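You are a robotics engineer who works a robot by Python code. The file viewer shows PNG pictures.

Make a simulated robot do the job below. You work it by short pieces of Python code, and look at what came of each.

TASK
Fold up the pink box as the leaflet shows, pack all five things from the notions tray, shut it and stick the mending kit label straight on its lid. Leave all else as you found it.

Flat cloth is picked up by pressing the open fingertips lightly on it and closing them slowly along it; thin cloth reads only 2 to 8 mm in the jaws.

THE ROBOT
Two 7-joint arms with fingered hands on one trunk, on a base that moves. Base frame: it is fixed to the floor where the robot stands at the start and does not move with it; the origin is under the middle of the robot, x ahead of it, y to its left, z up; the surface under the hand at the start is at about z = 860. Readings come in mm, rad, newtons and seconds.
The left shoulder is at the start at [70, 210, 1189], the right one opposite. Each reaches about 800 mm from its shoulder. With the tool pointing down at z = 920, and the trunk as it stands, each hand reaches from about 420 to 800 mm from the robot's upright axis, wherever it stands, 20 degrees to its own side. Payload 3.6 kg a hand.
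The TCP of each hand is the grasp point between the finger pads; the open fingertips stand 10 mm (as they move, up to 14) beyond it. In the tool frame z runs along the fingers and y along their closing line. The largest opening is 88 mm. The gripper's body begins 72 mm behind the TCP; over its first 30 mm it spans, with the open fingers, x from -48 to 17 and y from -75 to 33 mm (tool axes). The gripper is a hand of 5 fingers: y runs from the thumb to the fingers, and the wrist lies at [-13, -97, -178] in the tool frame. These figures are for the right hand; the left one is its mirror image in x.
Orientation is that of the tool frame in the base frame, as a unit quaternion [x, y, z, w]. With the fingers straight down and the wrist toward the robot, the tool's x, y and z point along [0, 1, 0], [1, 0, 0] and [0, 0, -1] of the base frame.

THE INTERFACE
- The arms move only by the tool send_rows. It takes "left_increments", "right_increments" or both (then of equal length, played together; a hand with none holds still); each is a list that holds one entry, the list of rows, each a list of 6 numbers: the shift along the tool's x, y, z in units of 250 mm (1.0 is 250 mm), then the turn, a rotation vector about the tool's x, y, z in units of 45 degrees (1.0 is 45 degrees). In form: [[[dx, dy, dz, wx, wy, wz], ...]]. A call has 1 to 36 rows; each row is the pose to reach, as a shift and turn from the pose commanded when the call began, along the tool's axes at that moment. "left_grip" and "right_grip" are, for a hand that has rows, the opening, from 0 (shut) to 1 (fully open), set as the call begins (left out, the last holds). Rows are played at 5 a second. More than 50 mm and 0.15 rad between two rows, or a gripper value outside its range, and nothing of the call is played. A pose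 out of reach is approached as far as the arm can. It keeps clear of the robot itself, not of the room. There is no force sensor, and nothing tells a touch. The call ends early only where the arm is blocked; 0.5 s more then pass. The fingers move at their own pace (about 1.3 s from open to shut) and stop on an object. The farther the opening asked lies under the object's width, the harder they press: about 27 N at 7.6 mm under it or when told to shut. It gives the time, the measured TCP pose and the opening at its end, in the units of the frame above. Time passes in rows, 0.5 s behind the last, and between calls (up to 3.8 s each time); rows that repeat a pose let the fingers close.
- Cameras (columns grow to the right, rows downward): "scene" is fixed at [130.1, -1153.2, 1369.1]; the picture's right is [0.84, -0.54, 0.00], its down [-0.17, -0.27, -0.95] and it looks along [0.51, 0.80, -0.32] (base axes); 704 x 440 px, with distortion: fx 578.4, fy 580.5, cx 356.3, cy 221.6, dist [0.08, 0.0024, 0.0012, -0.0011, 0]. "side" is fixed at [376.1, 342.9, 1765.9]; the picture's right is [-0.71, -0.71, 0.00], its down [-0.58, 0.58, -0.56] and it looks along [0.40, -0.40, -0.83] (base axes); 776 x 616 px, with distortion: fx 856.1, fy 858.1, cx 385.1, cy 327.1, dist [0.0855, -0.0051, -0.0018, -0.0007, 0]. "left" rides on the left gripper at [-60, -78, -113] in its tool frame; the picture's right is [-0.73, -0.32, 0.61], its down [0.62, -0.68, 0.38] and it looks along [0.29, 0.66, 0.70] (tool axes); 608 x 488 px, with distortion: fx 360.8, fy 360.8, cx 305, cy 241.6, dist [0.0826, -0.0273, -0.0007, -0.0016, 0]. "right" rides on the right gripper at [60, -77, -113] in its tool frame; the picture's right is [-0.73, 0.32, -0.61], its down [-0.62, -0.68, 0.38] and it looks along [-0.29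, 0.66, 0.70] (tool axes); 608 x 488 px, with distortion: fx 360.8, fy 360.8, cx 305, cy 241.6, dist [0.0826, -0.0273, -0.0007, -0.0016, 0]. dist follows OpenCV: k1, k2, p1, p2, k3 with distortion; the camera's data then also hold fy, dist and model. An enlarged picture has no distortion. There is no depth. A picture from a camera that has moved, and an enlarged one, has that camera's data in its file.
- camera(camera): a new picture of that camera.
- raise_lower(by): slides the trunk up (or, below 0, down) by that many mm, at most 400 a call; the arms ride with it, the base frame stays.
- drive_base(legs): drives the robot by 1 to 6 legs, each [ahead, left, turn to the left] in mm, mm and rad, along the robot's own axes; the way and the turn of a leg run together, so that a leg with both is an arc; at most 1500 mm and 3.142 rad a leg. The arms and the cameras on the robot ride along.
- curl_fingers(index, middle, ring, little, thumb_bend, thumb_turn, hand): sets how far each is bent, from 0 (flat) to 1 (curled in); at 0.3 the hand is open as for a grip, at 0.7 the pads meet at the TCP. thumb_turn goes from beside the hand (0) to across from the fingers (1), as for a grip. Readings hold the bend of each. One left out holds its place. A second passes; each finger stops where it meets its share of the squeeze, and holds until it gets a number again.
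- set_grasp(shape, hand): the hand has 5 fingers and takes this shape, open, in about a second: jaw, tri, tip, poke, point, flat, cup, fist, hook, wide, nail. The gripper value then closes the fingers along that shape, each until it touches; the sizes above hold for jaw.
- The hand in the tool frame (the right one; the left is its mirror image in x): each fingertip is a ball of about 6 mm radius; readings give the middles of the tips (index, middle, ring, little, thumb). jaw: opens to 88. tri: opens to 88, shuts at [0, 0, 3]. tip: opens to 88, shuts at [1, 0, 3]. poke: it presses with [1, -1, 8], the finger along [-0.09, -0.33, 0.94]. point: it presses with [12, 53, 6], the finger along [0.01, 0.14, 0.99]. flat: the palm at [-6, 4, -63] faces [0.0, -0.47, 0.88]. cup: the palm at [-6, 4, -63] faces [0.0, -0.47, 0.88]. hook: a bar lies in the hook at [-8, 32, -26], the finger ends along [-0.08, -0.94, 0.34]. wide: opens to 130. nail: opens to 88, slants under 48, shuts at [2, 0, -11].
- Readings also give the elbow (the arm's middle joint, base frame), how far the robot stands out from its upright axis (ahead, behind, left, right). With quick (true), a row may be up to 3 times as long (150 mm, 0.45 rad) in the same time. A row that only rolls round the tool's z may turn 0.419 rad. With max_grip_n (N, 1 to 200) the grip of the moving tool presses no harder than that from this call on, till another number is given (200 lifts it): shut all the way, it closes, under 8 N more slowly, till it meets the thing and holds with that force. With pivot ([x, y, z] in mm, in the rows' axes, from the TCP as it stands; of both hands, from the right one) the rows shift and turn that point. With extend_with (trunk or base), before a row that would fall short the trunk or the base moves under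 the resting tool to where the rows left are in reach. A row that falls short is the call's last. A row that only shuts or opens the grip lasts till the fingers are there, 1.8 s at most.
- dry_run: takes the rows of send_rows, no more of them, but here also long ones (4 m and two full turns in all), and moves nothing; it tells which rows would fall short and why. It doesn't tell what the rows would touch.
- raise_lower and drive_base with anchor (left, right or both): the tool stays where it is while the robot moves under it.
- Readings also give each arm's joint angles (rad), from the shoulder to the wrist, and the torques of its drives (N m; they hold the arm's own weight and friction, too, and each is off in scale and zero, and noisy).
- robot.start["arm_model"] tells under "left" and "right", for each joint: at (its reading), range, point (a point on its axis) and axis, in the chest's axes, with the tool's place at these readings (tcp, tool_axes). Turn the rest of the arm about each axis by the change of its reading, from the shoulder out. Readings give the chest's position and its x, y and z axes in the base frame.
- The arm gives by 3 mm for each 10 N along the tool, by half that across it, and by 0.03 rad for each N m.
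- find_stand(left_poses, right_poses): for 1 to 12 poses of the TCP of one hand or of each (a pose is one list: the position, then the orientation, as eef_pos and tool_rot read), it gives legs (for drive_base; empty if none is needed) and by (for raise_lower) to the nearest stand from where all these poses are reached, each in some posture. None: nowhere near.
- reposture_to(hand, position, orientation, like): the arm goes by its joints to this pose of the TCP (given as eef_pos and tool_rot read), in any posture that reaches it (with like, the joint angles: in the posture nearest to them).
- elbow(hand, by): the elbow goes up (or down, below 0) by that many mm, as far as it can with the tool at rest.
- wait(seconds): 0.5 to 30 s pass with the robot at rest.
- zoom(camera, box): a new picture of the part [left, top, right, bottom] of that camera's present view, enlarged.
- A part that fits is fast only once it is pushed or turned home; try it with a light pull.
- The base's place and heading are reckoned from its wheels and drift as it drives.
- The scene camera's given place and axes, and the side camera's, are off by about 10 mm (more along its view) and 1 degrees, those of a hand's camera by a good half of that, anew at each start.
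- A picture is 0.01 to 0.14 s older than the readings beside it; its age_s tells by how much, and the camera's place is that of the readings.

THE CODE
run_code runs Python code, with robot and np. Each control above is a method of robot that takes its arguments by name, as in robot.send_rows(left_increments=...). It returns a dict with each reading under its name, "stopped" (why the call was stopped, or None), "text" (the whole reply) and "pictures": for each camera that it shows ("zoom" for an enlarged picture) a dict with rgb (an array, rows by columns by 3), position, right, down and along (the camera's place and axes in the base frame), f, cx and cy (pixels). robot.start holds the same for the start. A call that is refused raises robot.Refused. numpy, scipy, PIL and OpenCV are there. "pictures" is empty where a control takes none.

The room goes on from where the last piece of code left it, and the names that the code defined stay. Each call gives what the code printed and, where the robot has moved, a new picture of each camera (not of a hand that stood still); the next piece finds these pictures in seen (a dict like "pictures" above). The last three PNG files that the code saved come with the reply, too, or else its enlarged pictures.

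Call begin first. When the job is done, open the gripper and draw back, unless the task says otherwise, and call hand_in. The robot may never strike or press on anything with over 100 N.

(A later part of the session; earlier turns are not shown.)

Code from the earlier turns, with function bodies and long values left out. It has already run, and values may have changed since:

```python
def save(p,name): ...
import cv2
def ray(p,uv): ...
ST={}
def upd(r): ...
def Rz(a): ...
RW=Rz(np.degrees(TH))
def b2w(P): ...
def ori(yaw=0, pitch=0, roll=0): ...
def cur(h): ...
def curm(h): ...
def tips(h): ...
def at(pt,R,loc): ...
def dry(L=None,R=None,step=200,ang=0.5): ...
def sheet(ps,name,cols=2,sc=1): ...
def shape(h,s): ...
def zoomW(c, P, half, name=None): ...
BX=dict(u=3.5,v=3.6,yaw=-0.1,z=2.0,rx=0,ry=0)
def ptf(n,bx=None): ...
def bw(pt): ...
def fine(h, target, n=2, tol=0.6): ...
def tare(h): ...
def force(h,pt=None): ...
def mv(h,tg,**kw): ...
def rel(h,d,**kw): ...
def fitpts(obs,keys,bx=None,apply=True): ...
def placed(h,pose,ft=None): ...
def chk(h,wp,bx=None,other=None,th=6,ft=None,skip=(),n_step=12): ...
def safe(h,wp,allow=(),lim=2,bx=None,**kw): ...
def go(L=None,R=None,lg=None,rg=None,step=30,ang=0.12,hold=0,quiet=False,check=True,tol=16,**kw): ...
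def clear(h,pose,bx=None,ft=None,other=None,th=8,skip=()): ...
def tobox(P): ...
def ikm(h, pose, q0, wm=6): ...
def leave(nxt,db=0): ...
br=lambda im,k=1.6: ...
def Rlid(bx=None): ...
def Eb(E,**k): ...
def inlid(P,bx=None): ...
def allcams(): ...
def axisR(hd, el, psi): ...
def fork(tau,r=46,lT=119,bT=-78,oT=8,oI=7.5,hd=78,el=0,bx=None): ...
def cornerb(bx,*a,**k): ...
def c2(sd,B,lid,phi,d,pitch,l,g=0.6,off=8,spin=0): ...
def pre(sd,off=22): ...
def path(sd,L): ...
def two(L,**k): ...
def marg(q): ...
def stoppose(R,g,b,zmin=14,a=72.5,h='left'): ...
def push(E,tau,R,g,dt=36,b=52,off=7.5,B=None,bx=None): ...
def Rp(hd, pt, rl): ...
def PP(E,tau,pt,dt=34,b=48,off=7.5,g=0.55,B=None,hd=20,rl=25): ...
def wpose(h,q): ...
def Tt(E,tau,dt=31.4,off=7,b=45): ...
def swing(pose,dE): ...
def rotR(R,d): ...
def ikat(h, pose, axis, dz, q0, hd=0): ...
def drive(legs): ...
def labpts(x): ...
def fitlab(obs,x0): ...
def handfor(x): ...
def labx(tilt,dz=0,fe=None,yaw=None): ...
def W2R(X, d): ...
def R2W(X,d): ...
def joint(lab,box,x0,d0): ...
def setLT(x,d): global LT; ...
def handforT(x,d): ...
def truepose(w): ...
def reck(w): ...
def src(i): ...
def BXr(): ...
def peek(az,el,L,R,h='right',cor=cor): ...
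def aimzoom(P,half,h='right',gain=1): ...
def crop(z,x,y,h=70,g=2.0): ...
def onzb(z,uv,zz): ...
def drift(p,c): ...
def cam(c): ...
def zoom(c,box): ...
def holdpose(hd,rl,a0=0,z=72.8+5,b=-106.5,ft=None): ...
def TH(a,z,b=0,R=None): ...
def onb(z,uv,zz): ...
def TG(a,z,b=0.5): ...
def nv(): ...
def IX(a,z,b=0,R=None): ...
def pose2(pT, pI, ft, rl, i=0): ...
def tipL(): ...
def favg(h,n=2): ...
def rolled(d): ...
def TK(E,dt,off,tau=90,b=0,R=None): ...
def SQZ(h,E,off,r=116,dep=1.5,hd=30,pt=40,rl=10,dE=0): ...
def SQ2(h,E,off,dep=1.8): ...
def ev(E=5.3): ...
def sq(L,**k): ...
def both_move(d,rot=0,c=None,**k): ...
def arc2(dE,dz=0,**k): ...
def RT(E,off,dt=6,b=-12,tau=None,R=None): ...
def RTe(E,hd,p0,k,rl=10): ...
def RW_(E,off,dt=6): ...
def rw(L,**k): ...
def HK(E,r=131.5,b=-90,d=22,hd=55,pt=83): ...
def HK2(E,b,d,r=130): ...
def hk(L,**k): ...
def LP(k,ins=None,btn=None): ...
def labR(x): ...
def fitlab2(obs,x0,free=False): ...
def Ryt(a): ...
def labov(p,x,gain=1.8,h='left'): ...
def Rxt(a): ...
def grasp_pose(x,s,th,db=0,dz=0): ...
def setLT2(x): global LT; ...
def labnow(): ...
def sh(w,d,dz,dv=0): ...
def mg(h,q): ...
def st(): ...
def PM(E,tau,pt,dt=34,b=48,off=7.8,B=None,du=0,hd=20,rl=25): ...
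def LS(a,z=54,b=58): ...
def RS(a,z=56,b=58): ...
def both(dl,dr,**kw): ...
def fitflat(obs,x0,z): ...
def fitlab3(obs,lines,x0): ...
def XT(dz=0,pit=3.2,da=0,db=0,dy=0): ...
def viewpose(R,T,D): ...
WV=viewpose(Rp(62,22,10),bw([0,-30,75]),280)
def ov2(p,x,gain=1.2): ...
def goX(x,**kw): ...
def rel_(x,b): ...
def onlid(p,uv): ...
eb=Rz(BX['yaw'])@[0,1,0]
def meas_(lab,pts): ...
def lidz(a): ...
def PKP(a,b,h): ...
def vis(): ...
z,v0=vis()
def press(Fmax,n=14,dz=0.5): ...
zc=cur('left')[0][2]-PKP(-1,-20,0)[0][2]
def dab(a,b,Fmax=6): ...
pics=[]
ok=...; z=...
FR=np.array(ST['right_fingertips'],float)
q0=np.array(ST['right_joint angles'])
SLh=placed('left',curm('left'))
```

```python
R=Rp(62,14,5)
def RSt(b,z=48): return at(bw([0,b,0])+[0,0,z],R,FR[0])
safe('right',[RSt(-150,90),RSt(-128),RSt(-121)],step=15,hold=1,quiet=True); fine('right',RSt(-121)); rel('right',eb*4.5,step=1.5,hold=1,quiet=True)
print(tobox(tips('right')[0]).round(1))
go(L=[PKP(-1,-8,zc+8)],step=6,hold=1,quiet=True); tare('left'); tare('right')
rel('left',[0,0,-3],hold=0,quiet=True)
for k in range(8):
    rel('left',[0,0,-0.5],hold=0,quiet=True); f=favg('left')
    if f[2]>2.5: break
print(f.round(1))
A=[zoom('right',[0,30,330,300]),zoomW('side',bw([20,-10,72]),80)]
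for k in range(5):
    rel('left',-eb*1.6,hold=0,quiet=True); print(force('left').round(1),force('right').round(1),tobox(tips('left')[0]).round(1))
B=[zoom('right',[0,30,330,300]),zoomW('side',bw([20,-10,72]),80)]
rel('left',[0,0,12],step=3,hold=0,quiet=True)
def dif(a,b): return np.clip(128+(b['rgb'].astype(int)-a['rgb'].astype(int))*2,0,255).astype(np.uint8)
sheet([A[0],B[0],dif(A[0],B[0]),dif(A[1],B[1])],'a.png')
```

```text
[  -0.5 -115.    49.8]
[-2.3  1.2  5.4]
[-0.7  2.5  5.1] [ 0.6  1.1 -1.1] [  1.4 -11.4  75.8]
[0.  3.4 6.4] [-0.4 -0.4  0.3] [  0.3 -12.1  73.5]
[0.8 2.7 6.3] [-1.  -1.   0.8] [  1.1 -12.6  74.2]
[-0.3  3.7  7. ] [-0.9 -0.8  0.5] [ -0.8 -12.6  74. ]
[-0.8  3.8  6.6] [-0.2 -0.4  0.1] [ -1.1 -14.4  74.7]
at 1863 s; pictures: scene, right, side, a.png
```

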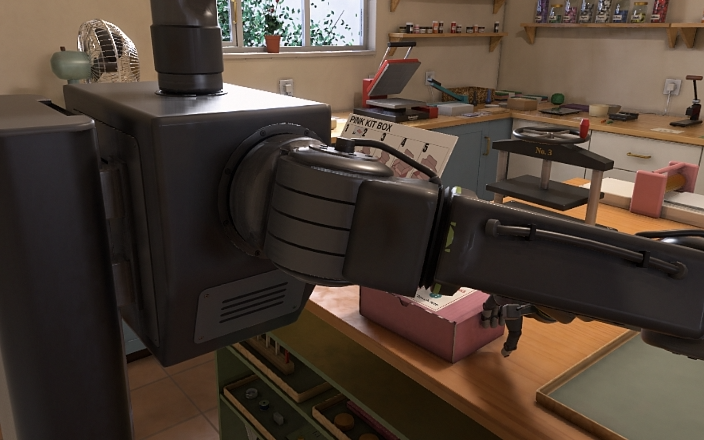

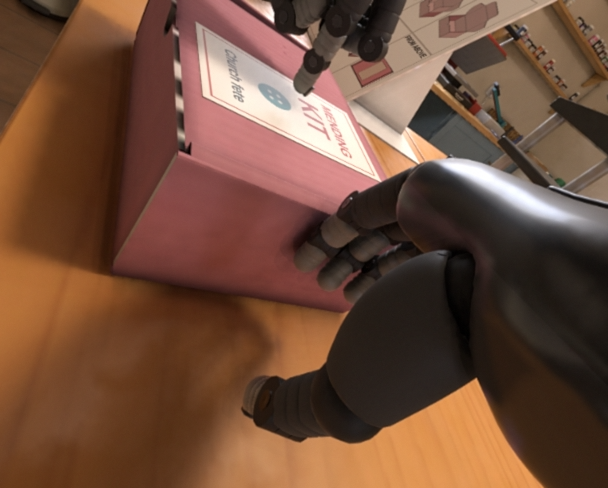

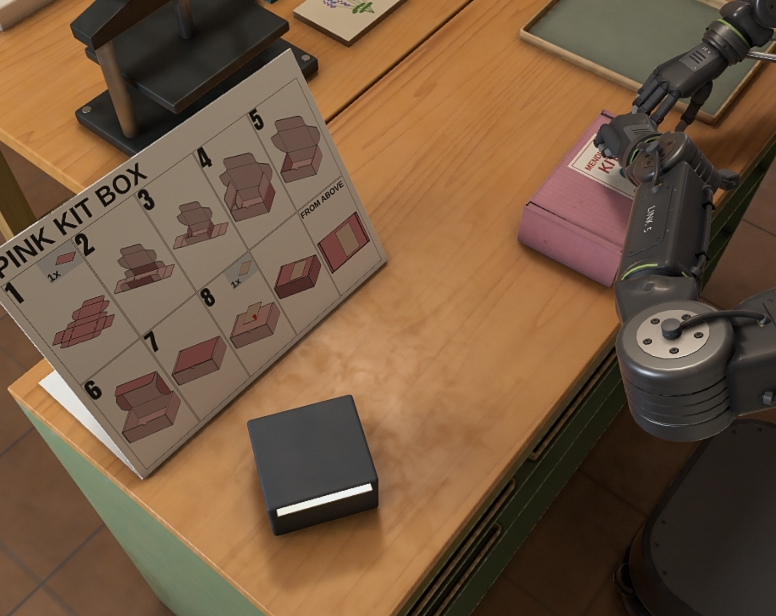

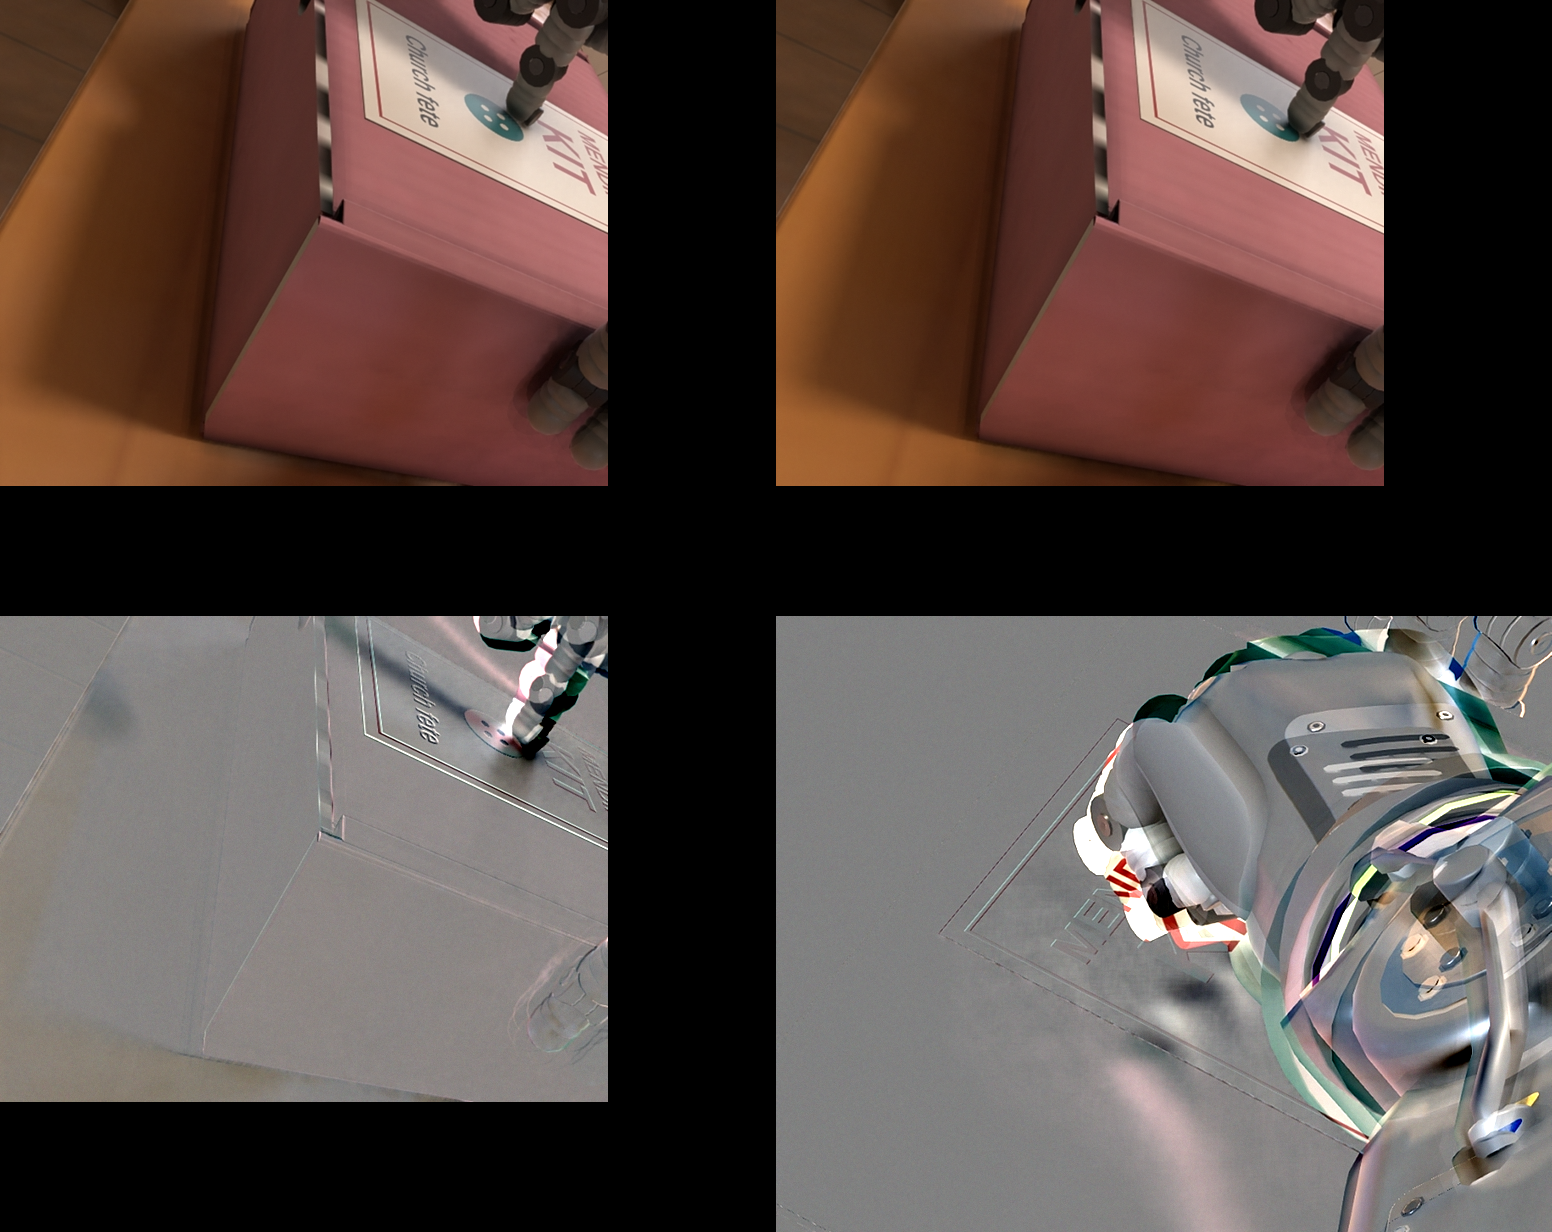

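```python
go(L=[PKP(-1,27,zc+14),PKP(-1,27,zc+8)],step=10,hold=1,quiet=True); tare('left'); tare('right')
rel('left',[0,0,-2.5],hold=0,quiet=True)
for k in range(10):
    rel('left',[0,0,-0.5],hold=0,quiet=True); f=favg('left')
    if f[2]>2.0: break
print(k,f.round(1),tobox(tips('left')[0]).round(1))
A=[zoom('right',[150,0,400,200]),zoomW('side',bw([20,-10,72]),80)]
for k in range(9):
    rel('left',-eb*1.6,hold=0,quiet=True); print(force('left').round(1),force('right').round(1),tobox(tips('left')[0]).round(1))
B=[zoom('right',[150,0,400,200]),zoomW('side',bw([20,-10,72]),80)]
rel('left',[0,0,12],step=3,hold=0,quiet=True)
sheet([A[0],B[0],dif(A[0],B[0]),dif(A[1],B[1])],'a.png')
```

```text
3 [-1.4  2.2  3.9] [-2.4 27.4 73.4]
[-1.5  3.2  4.5] [ 0.1  0.4 -0.1] [-2.  25.2 74.1]
[1.  3.  3.9] [ 0.3 -0.  -0.1] [-0.1 24.9 75.4]
[-1.1  4.3  3.9] [-0.2 -0.5  0.7] [-1.5 25.9 74.7]
[-0.1  6.   4.3] [-0.3 -2.1  0.6] [-1.1 22.1 75.4]
[1.4 6.1 3.3] [-0.5 -5.2  1.8] [-3.4 18.9 75.8]
[0.8 9.6 3.8] [ 0.3 -6.5  1.2] [-4.  22.8 74.7]
[-1.6 12.6  4.7] [ 0.5 -8.3  0.7] [-3.  21.1 76. ]
[-1.7  2.2  2.1] [-0.7 -1.7  0.2] [ 3.7  8.9 75.1]
[ 1.6 -0.6  1.5] [-0.3  0.1  0.1] [-0.  10.9 74.2]
at 1877 s; pictures: scene, left, side, a.png
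```

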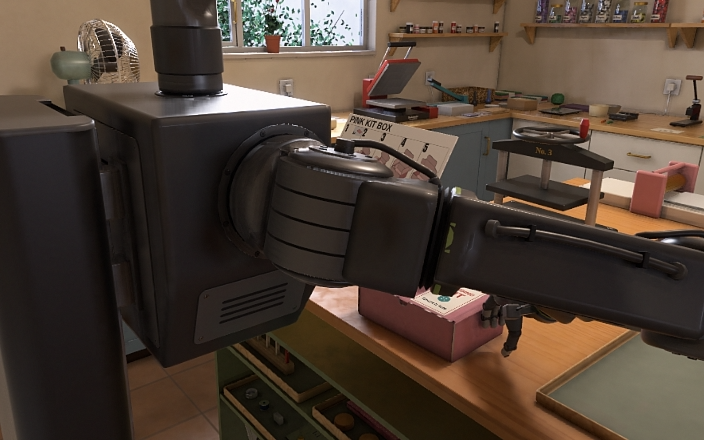

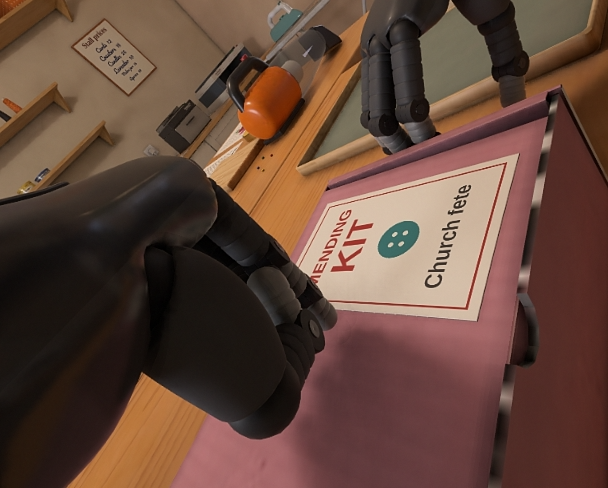

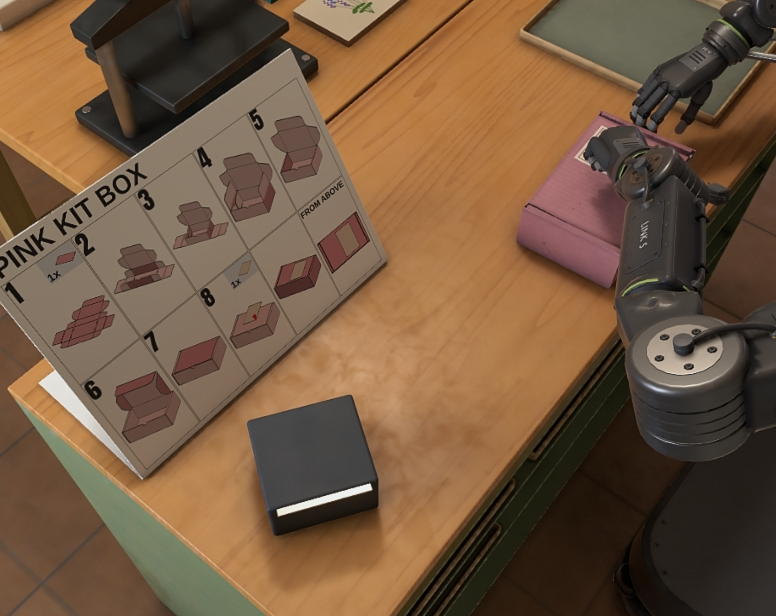

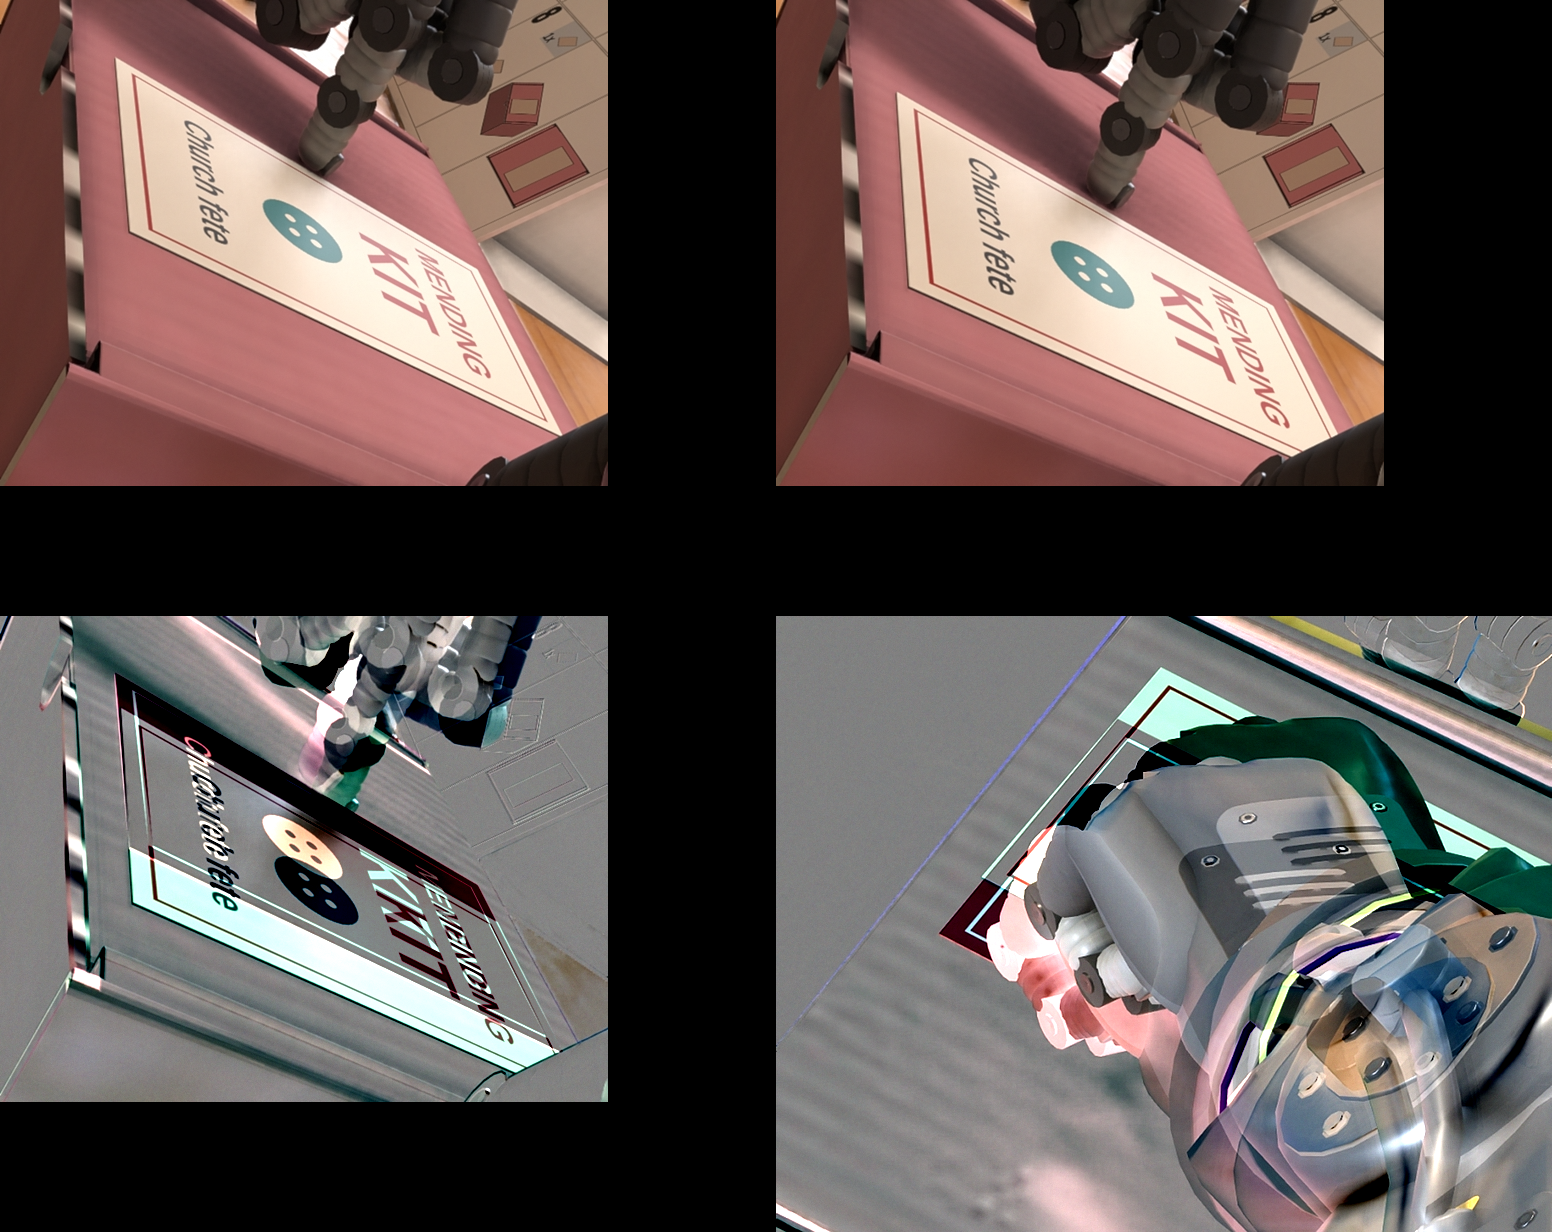

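```python
rel('left',[0,0,25],step=8,hold=0,quiet=True)
Pc,Rc=cur('left'); safe('left',[(Pc+[-20,130,40],Rc)],step=25,hold=1,quiet=True)
rel('right',-eb*14,step=4,hold=0,quiet=True)
safe('right',[RSt(-150,90),WV],step=20,hold=1,quiet=True)
zs=zoomW('side',bw([0,-10,72]),135); zr=zoom('right',[0,70,300,314])
sheet([br(zs['rgb'],1.2),br(zr['rgb'],1.1),br(cam('left')['rgb'],1.2)],'a.png')
```

```text
at 1884 s; pictures: scene, right, left, side, a.png
```

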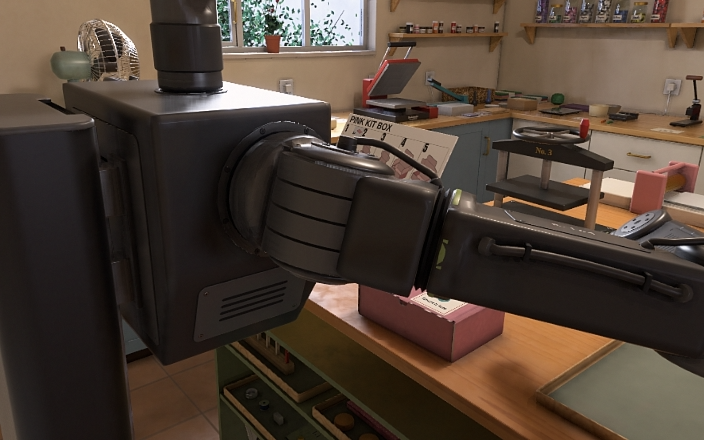

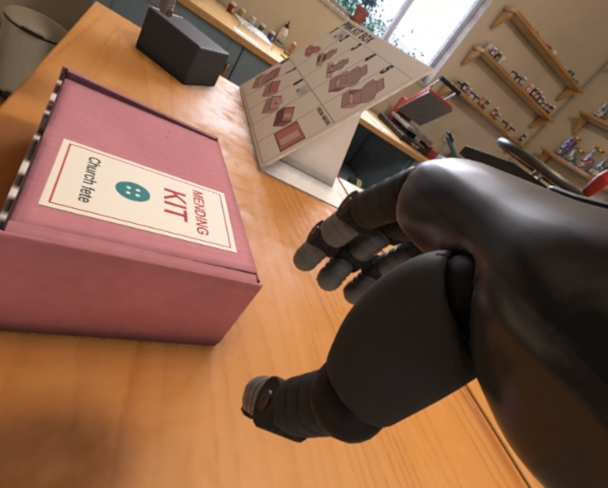

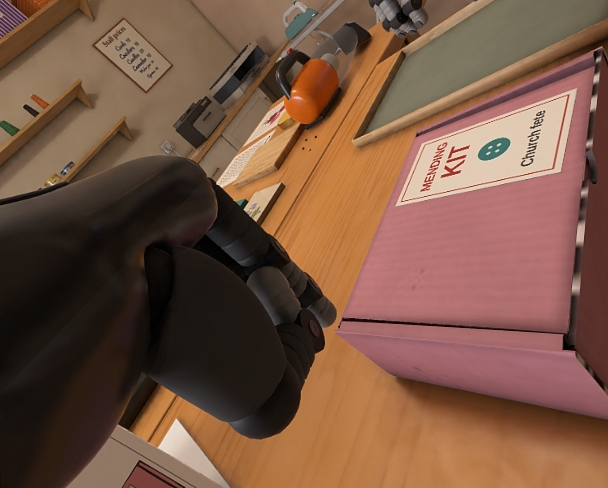

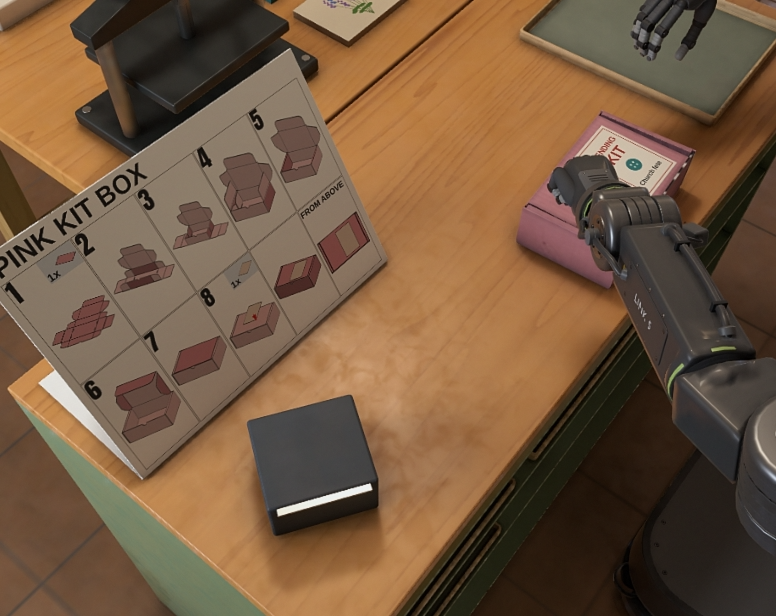

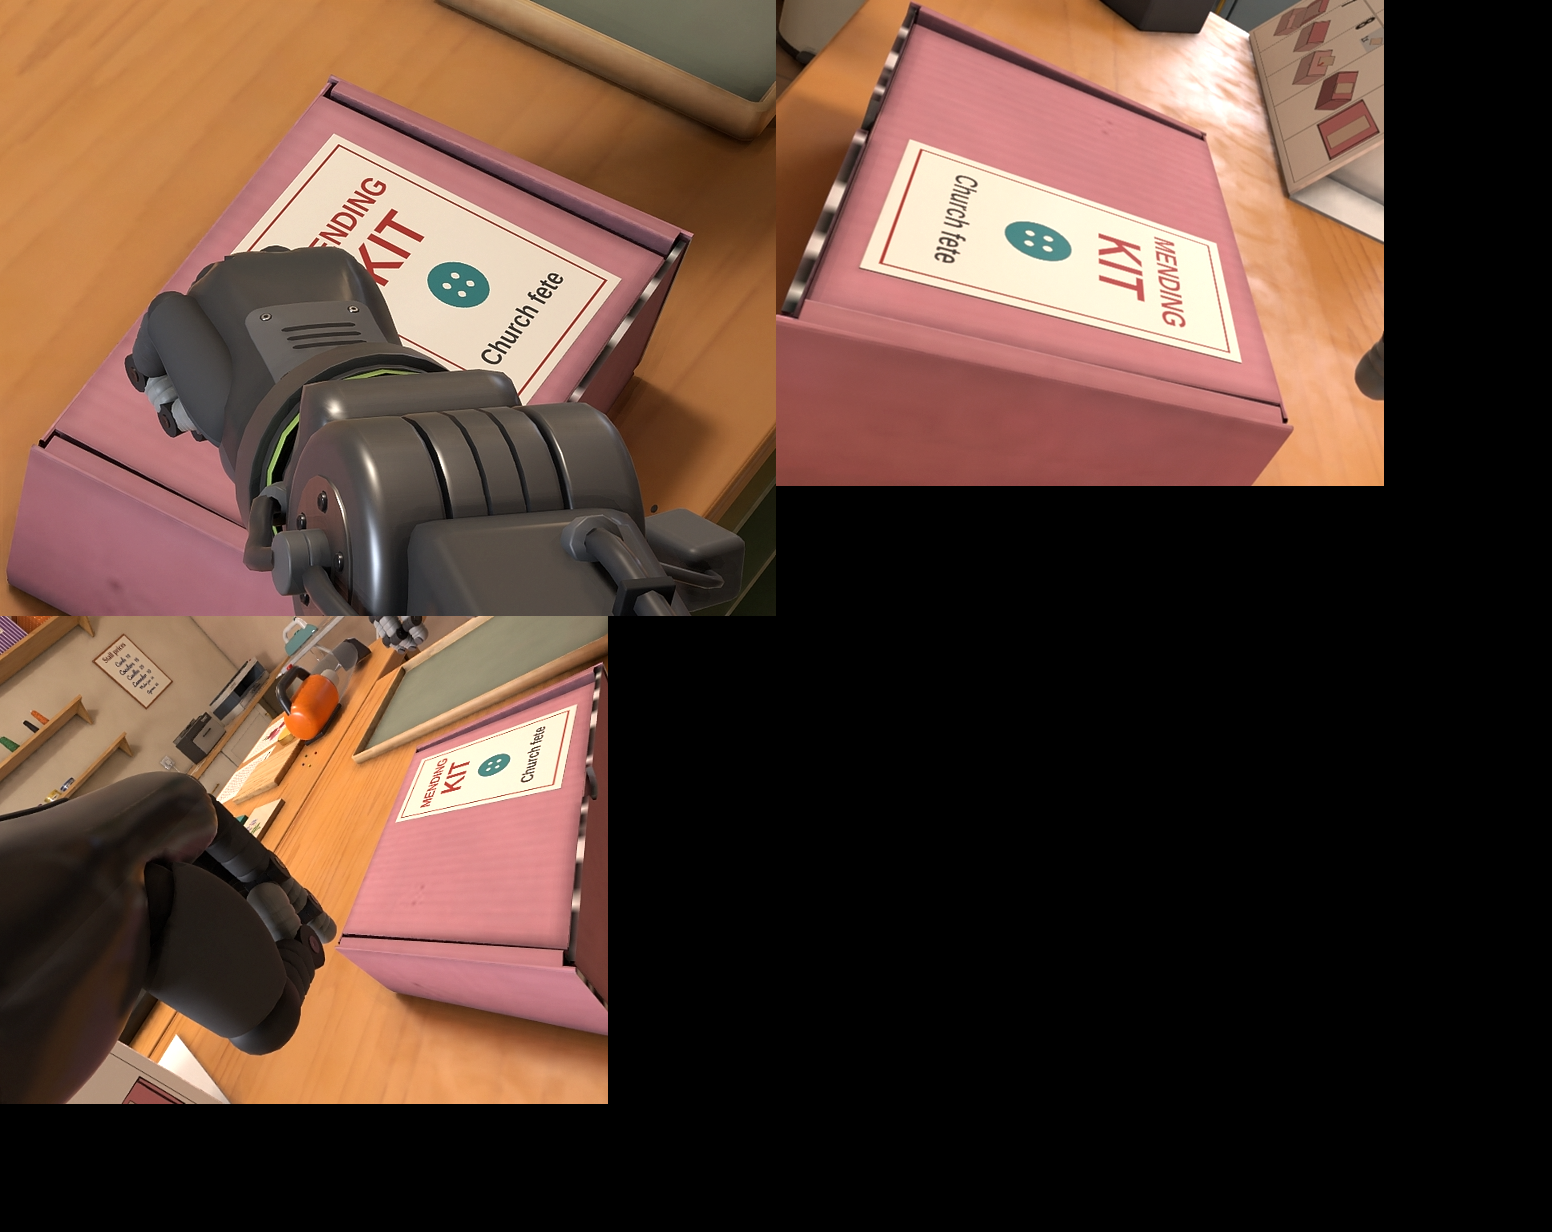

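```python
obs=[(zs,'F',(-139,-105),(688,241)),(zs,'sR',(71,-177.5),(332,75)),(zs,'lid',(139.5,-97,-1.5),(326,94)),(zs,'lid',(139.5,97,-1.5),(54,430)),(zs,'sL',(71,177.5),(33,447)),(zs,'sR',(-71,-177.5),(693,233)),(zs,'lid',(275,-97,-1.5),(664,258)),
(zr,'sR',(71,-177.5),(1293-776,427)),(zr,'lid',(139.5,-97,-1.5),(1281-776,403)),(zr,'lid',(139.5,97,-1.5),(1205-776,139)),(zr,'lid',(275,97,-1.5),(915-776,25)),(zr,'F',(-139,105),(912-776,4))]
fitpts(obs,['u','v','yaw'])
ea=Rz(BX['yaw'])@[1,0,0]; eb=Rz(BX['yaw'])@[0,1,0]
print([onlid(zr,uv).tolist() for uv in [(1241-776,362),(1215-776,244),(910-776,140),(860-776,268)]])
print(meas_([(1241-776,362),(1215-776,244),(910-776,140),(860-776,268)],[(1281-776,403),(1205-776,139),(915-776,25),(805-776,299)]))
go(L=[PKP(5,70,25),PKP(5,70,zc+8)],step=15,hold=1,quiet=True); tare('left')
rel('left',[0,0,-3],hold=0,quiet=True)
for k in range(10):
    rel('left',[0,0,-0.7],hold=0,quiet=True); f=force('left')
    if f[2]>6: break
print(k,f.round(1),tobox(tips('left')[0]).round(1))
shape('right','poke'); mv('right',cur('right'),rg=1.0,hold=3,quiet=True); PKr=np.array(ST['right_fingertips'],float); print(PKr[0])
RPR=ori(50,18)
def PKR(a,b,h): return at(bw([a,b,0])+[0,0,lidz(a)+6+h],RPR,PKr[0])
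wp=[PKR(-1,-120,45),PKR(-1,-87,20),PKR(-1,-87,4)]
print(chk('right',wp,None,other=placed('left',curm('left')),th=15)); t=dry(R=wp+[PKR(-1,-55,0)],step=60,ang=0.2).split('\n')[0]; print(t)
if 'every row' in t: safe('right',wp,step=15,hold=1,lim=0); fine('right',wp[-1])
print(tobox(tips('right')[0]).round(1))
sheet([br(cam('left')['rgb'],1.2),br(cam('right')['rgb'],1.1),zoomW('side',bw([0,-40,72]),100)],'a.png')
```

```text
{'u': -60.9, 'v': -63.2, 'yaw': 3.0} res mm [1.0, 0.9, 1.6, 2.8, 1.4, 1.2, 0.8, 2.1, 1.6, 1.3, 2.4, 1.8]
[[56.8, -81.0, 73.5], [58.1, -5.8, 73.5], [-55.2, -4.4, 69.5], [-56.8, -80.2, 69.5]]
[[127.30000305175781, -55.599998474121094], [122.9000015258789, 146.89999389648438], [-13.100000381469727, 136.60000610351562], [-8.100000381469727, -55.70000076293945]]
6 [-0.9  1.7  7.9] [ 4.7 69.5 74.4]
right poke [0.68, 0.91, 0.91, 0.91, 1.0, 0.92] [[2.4, 4.3, 4.5], [-7.8, -1.3, -36.7], [-21.0, -5.9, -41.1], [-32.8, -7.5, -46.4], [9.5, 1.3, -31.4]] 0.0
[ 1.7 -0.1  2.1]
{'idx-lid': (4.0, 12), 'idx-dR': (8.0, 12), 'idx-tR': (11.0, 12), 'idx-iR': (11.0, 12)}
every row is in reach
right P [ -56.4 -151.9   83.6] err [-0.  -0.3  0.2] rerr [0.  0.3 0.2] w 0.0 q [1.31, 0.73, -1.7, 1.95, 0.64, -0.52, 0.78] elb [-258.2 -531.8  293.9]
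[ -1.  -87.3  81.6]
at 1895 s; pictures: scene, right, left, side, a.png
```

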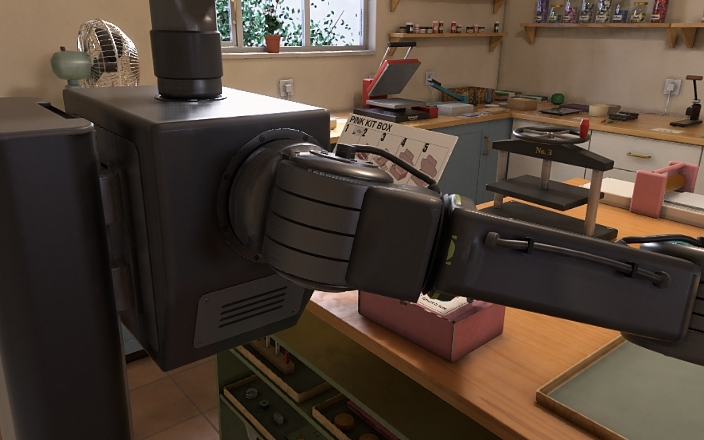

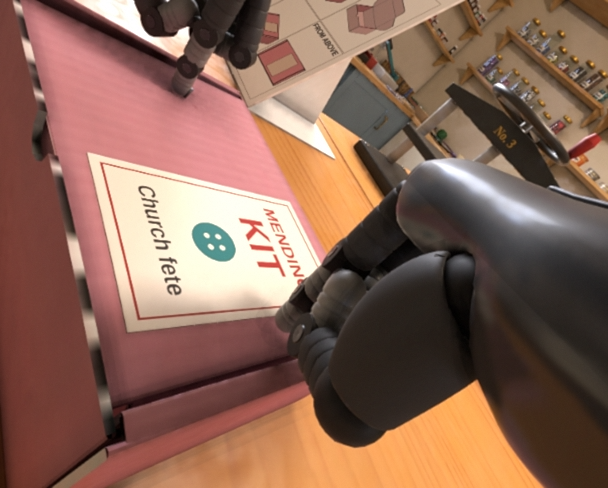

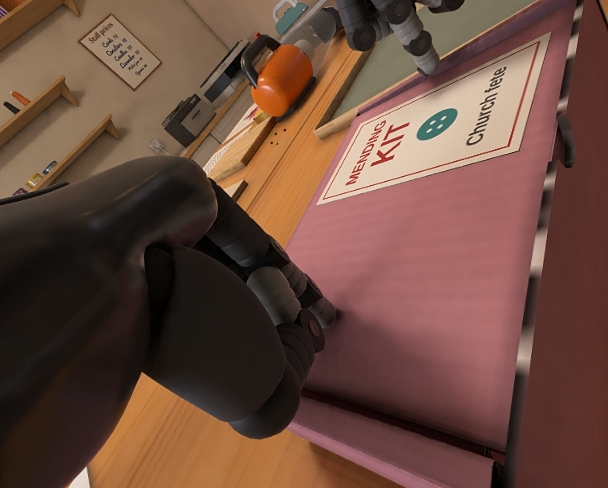

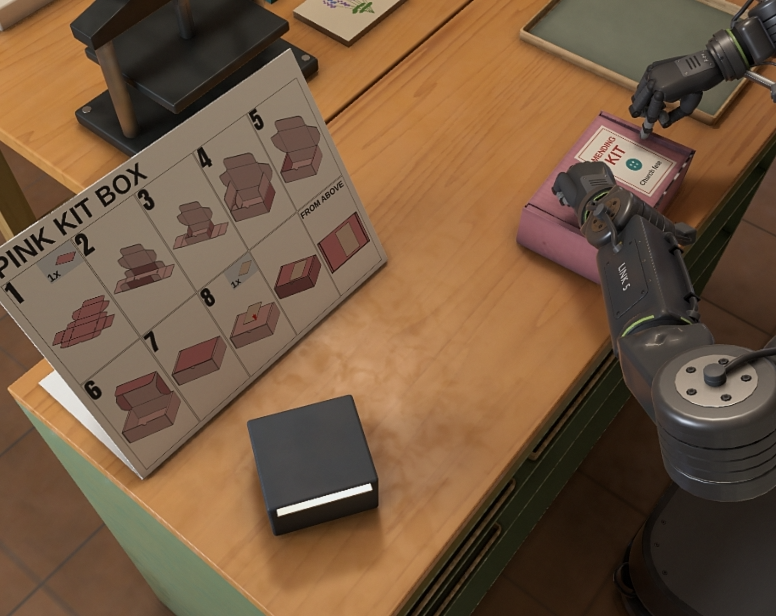

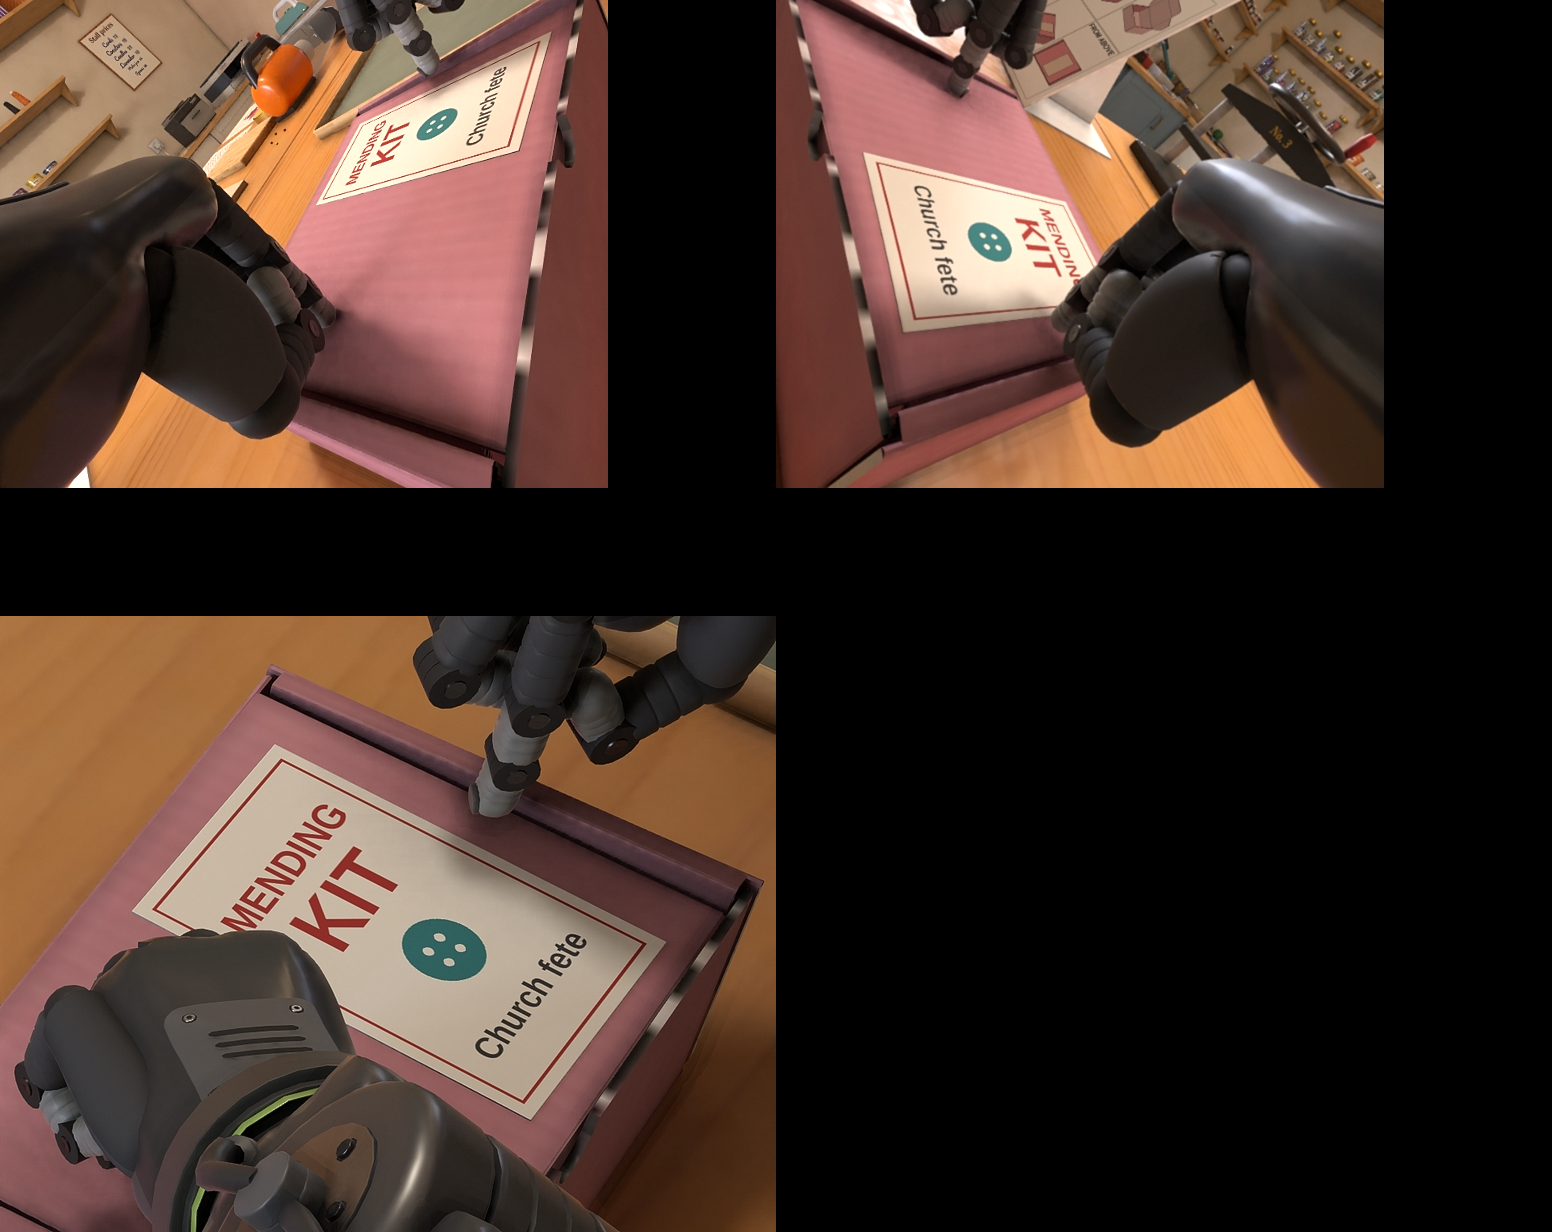

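```python
def labq(z):
    im=z['rgb'].astype(float); m=((im[...,1]/(im[...,0]+1)>0.78)&(im[...,2]/(im[...,0]+1)<0.86)&(im[...,2]/(im[...,0]+1)>0.6)&(im[...,0]>105)).astype(np.uint8)
    m=cv2.morphologyEx(m,cv2.MORPH_OPEN,np.ones((3,3),np.uint8))
    m2=cv2.morphologyEx(m,cv2.MORPH_CLOSE,np.ones((9,9),np.uint8))
    n,lb,stt,_=cv2.connectedComponentsWithStats(m2); k=1+stt[1:,4].argmax(); ys,xs=np.nonzero((lb==k)&(m>0))
    uv=np.c_[xs,ys].astype(float)
    R,t=ptf('lid',BX); nn=R[:,2]; t=t+R@[0,0,-1.9]; o=b2w(z['position']); h=cv2.convexHull(uv.astype(np.float32))[:,0]
    d=ray(z,h.tolist())@RW; P=tobox(o+d*(((t-o)@nn)/(d@nn))[:,None])[:,:2]
    (cx,cy),(w,hh),an=cv2.minAreaRect(P.astype(np.float32))
    if w<hh: w,hh,an=hh,w,an-90
    an=(an+90)%180-90
    return np.round([cx,cy,an,w,hh],1)
ZP=bw([0,-40,72])
z=zoomW('side',ZP,100); print(labq(z),onlid(z,(261,692-616)),onlid(z,(724,912-616)))
rel('right',ea*2.3+eb*0.5+[0,0,-1.5],hold=1,quiet=True); tare('right')
for k in range(14):
    rel('right',[0,0,-0.5],hold=0,quiet=True); f=favg('right'); print(f.round(1),tobox(tips('right')[0]).round(1))
    if f[2]>1.2: break
for k in range(6):
    rel('right',eb*1.6,hold=0,quiet=True); f=force('right'); z=zoomW('side',ZP,100); q=labq(z); print(f.round(1),tobox(tips('right')[0]).round(1),q)
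    if f[1]<-5: break
save(z,'a.png')
```

```text
[ -1.2 -41.   -1.6 114.7  76. ] [ 66.9 -96.1  73.8] [-67.2 -96.3  69.1]
[ 1.   1.6 -1.2] [  1.3 -88.5  79.8]
[ 0.3  0.7 -0.6] [  1.9 -86.7  79.5]
[ 1.1  1.8 -1.1] [  1.9 -87.3  79.2]
[ 1.   1.5 -1.1] [  0.9 -86.6  78.7]
[ 1.8  2.4 -1.8] [  0.7 -87.1  77.7]
[ 1.2  1.6 -1.4] [  0.7 -87.2  77.7]
[ 1.   1.  -0.9] [  0.6 -87.   75.6]
[ 0.8  1.3 -1.1] [  0.7 -87.2  75.6]
[ 2.6  2.7 -1.6] [  1.5 -87.4  74.5]
[0.2 1.6 1.5] [ -0.  -87.9  74.9]
[ 0.6 -0.9  2.3] [ -0.1 -86.4  74.8] [ -1.2 -41.2  -1.7 114.7  76. ]
[0.4 0.1 0.3] [ -0.3 -83.8  75.2] [ -1.3 -38.9  -1.6 114.6  76.1]
[1.7 0.1 2.4] [  1.  -82.3  75.9] [ -1.3 -36.9  -1.5 114.7  76.2]
[1.  0.2 0.2] [ -1.9 -79.5  74.9] [ -1.6 -35.2  -1.4 114.6  76.1]
[-0.2 -0.1  0.8] [ -0.6 -78.7  75.6] [ -1.6 -34.   -1.3 114.6  76.2]
[-0.4 -0.3  0.6] [  1.4 -77.6  75.3] [ -1.6 -32.6  -1.2 114.5  76.2]
at 1911 s; pictures: scene, right, side, a.png
```

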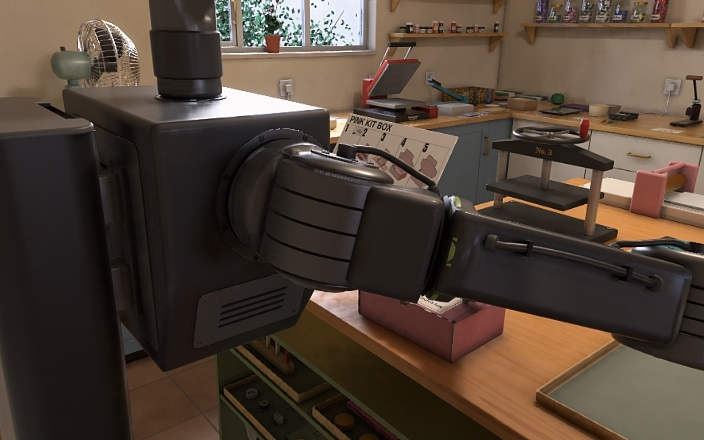

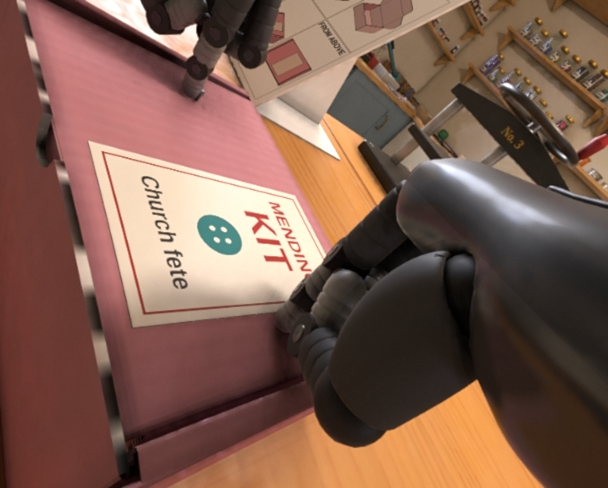

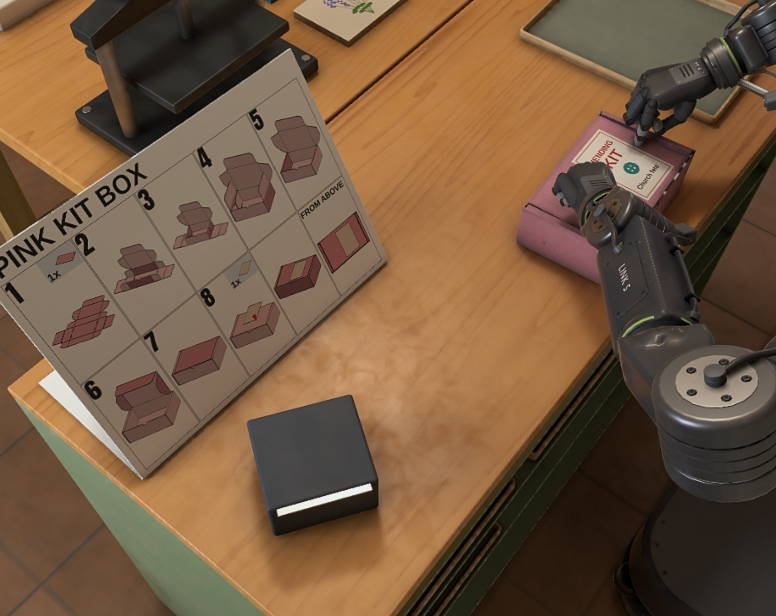

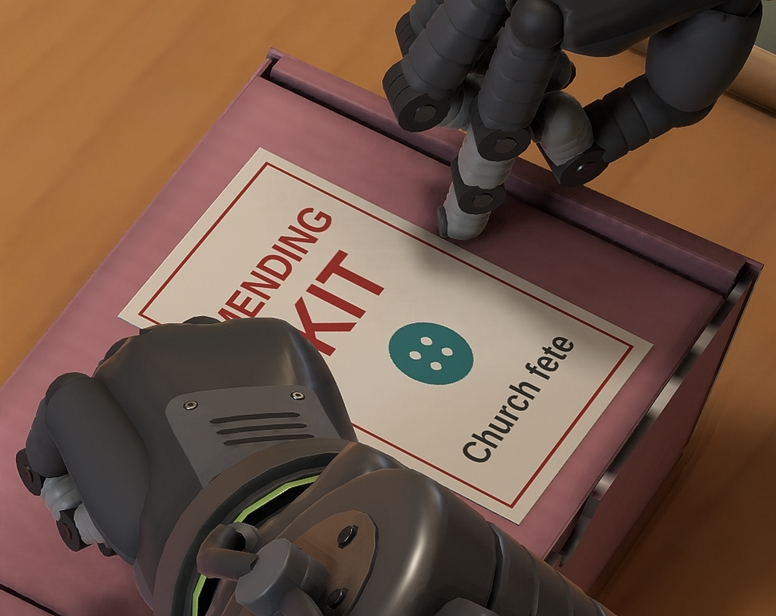

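```python
for k in range(14):
    d=min(1.6,max(0.5,(-19.8-q[1])*0.7))
    rel('right',eb*d+ea*0.15,hold=0,quiet=True); f=force('right'); z=zoomW('side',ZP,100); q=labq(z); print(f.round(1),tobox(tips('right')[0]).round(1),q)
    if f[1]<-5 or q[1]>-20.3: break
rel('right',-eb*2+[0,0,6],hold=0,quiet=True)
z=zoomW('side',ZP,100); print(labq(z))
sheet([z,cam('right'),br(cam('left')['rgb'],1.2)],'a.png')
```

```text
[ 0.6 -1.2  3.1] [  0.6 -77.   75.2] [ -1.6 -31.9  -1.3 114.7  76. ]
[-0.  -0.9  1.2] [ -0.2 -75.5  74.5] [ -1.9 -30.   -1.3 114.7  75.9]
[ 0.4 -0.6  2.1] [ -0.9 -74.   76.6] [ -1.9 -29.7  -1.3 114.7  75.9]
[-0.2 -0.  -0.4] [  0.9 -72.1  75.8] [ -2.  -28.3  -1.3 114.7  75.8]
[ 0.9  0.7 -0.5] [  1.7 -70.5  74.6] [ -1.9 -25.8  -1.  114.5  75.6]
[-1.  -0.9  0.9] [  0.8 -67.1  74.4] [ -2.  -23.5  -0.9 114.5  75.5]
[ 0.2 -0.9  2. ] [  2.  -66.1  75.7] [ -2.1 -21.5  -0.9 114.5  75.5]
[ 0.  -1.5  2.6] [  1.9 -65.7  75.5] [ -2.1 -21.2  -0.9 114.5  75.6]
[3.1 2.5 0.6] [  0.4 -64.4  75.2] [ -2.3 -20.9  -0.9 114.6  75.5]
[ 0.  -1.5  3.3] [ -0.5 -64.8  74.3] [ -2.2 -20.9  -0.9 114.5  75.6]
[ 0.4 -0.3  0.5] [  0.3 -64.   75.7] [ -2.4 -19.2  -1.  114.5  75.5]
[ -2.3 -18.3  -0.8 114.5  75.6]
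at 1919 s; pictures: scene, right, side, a.png
```

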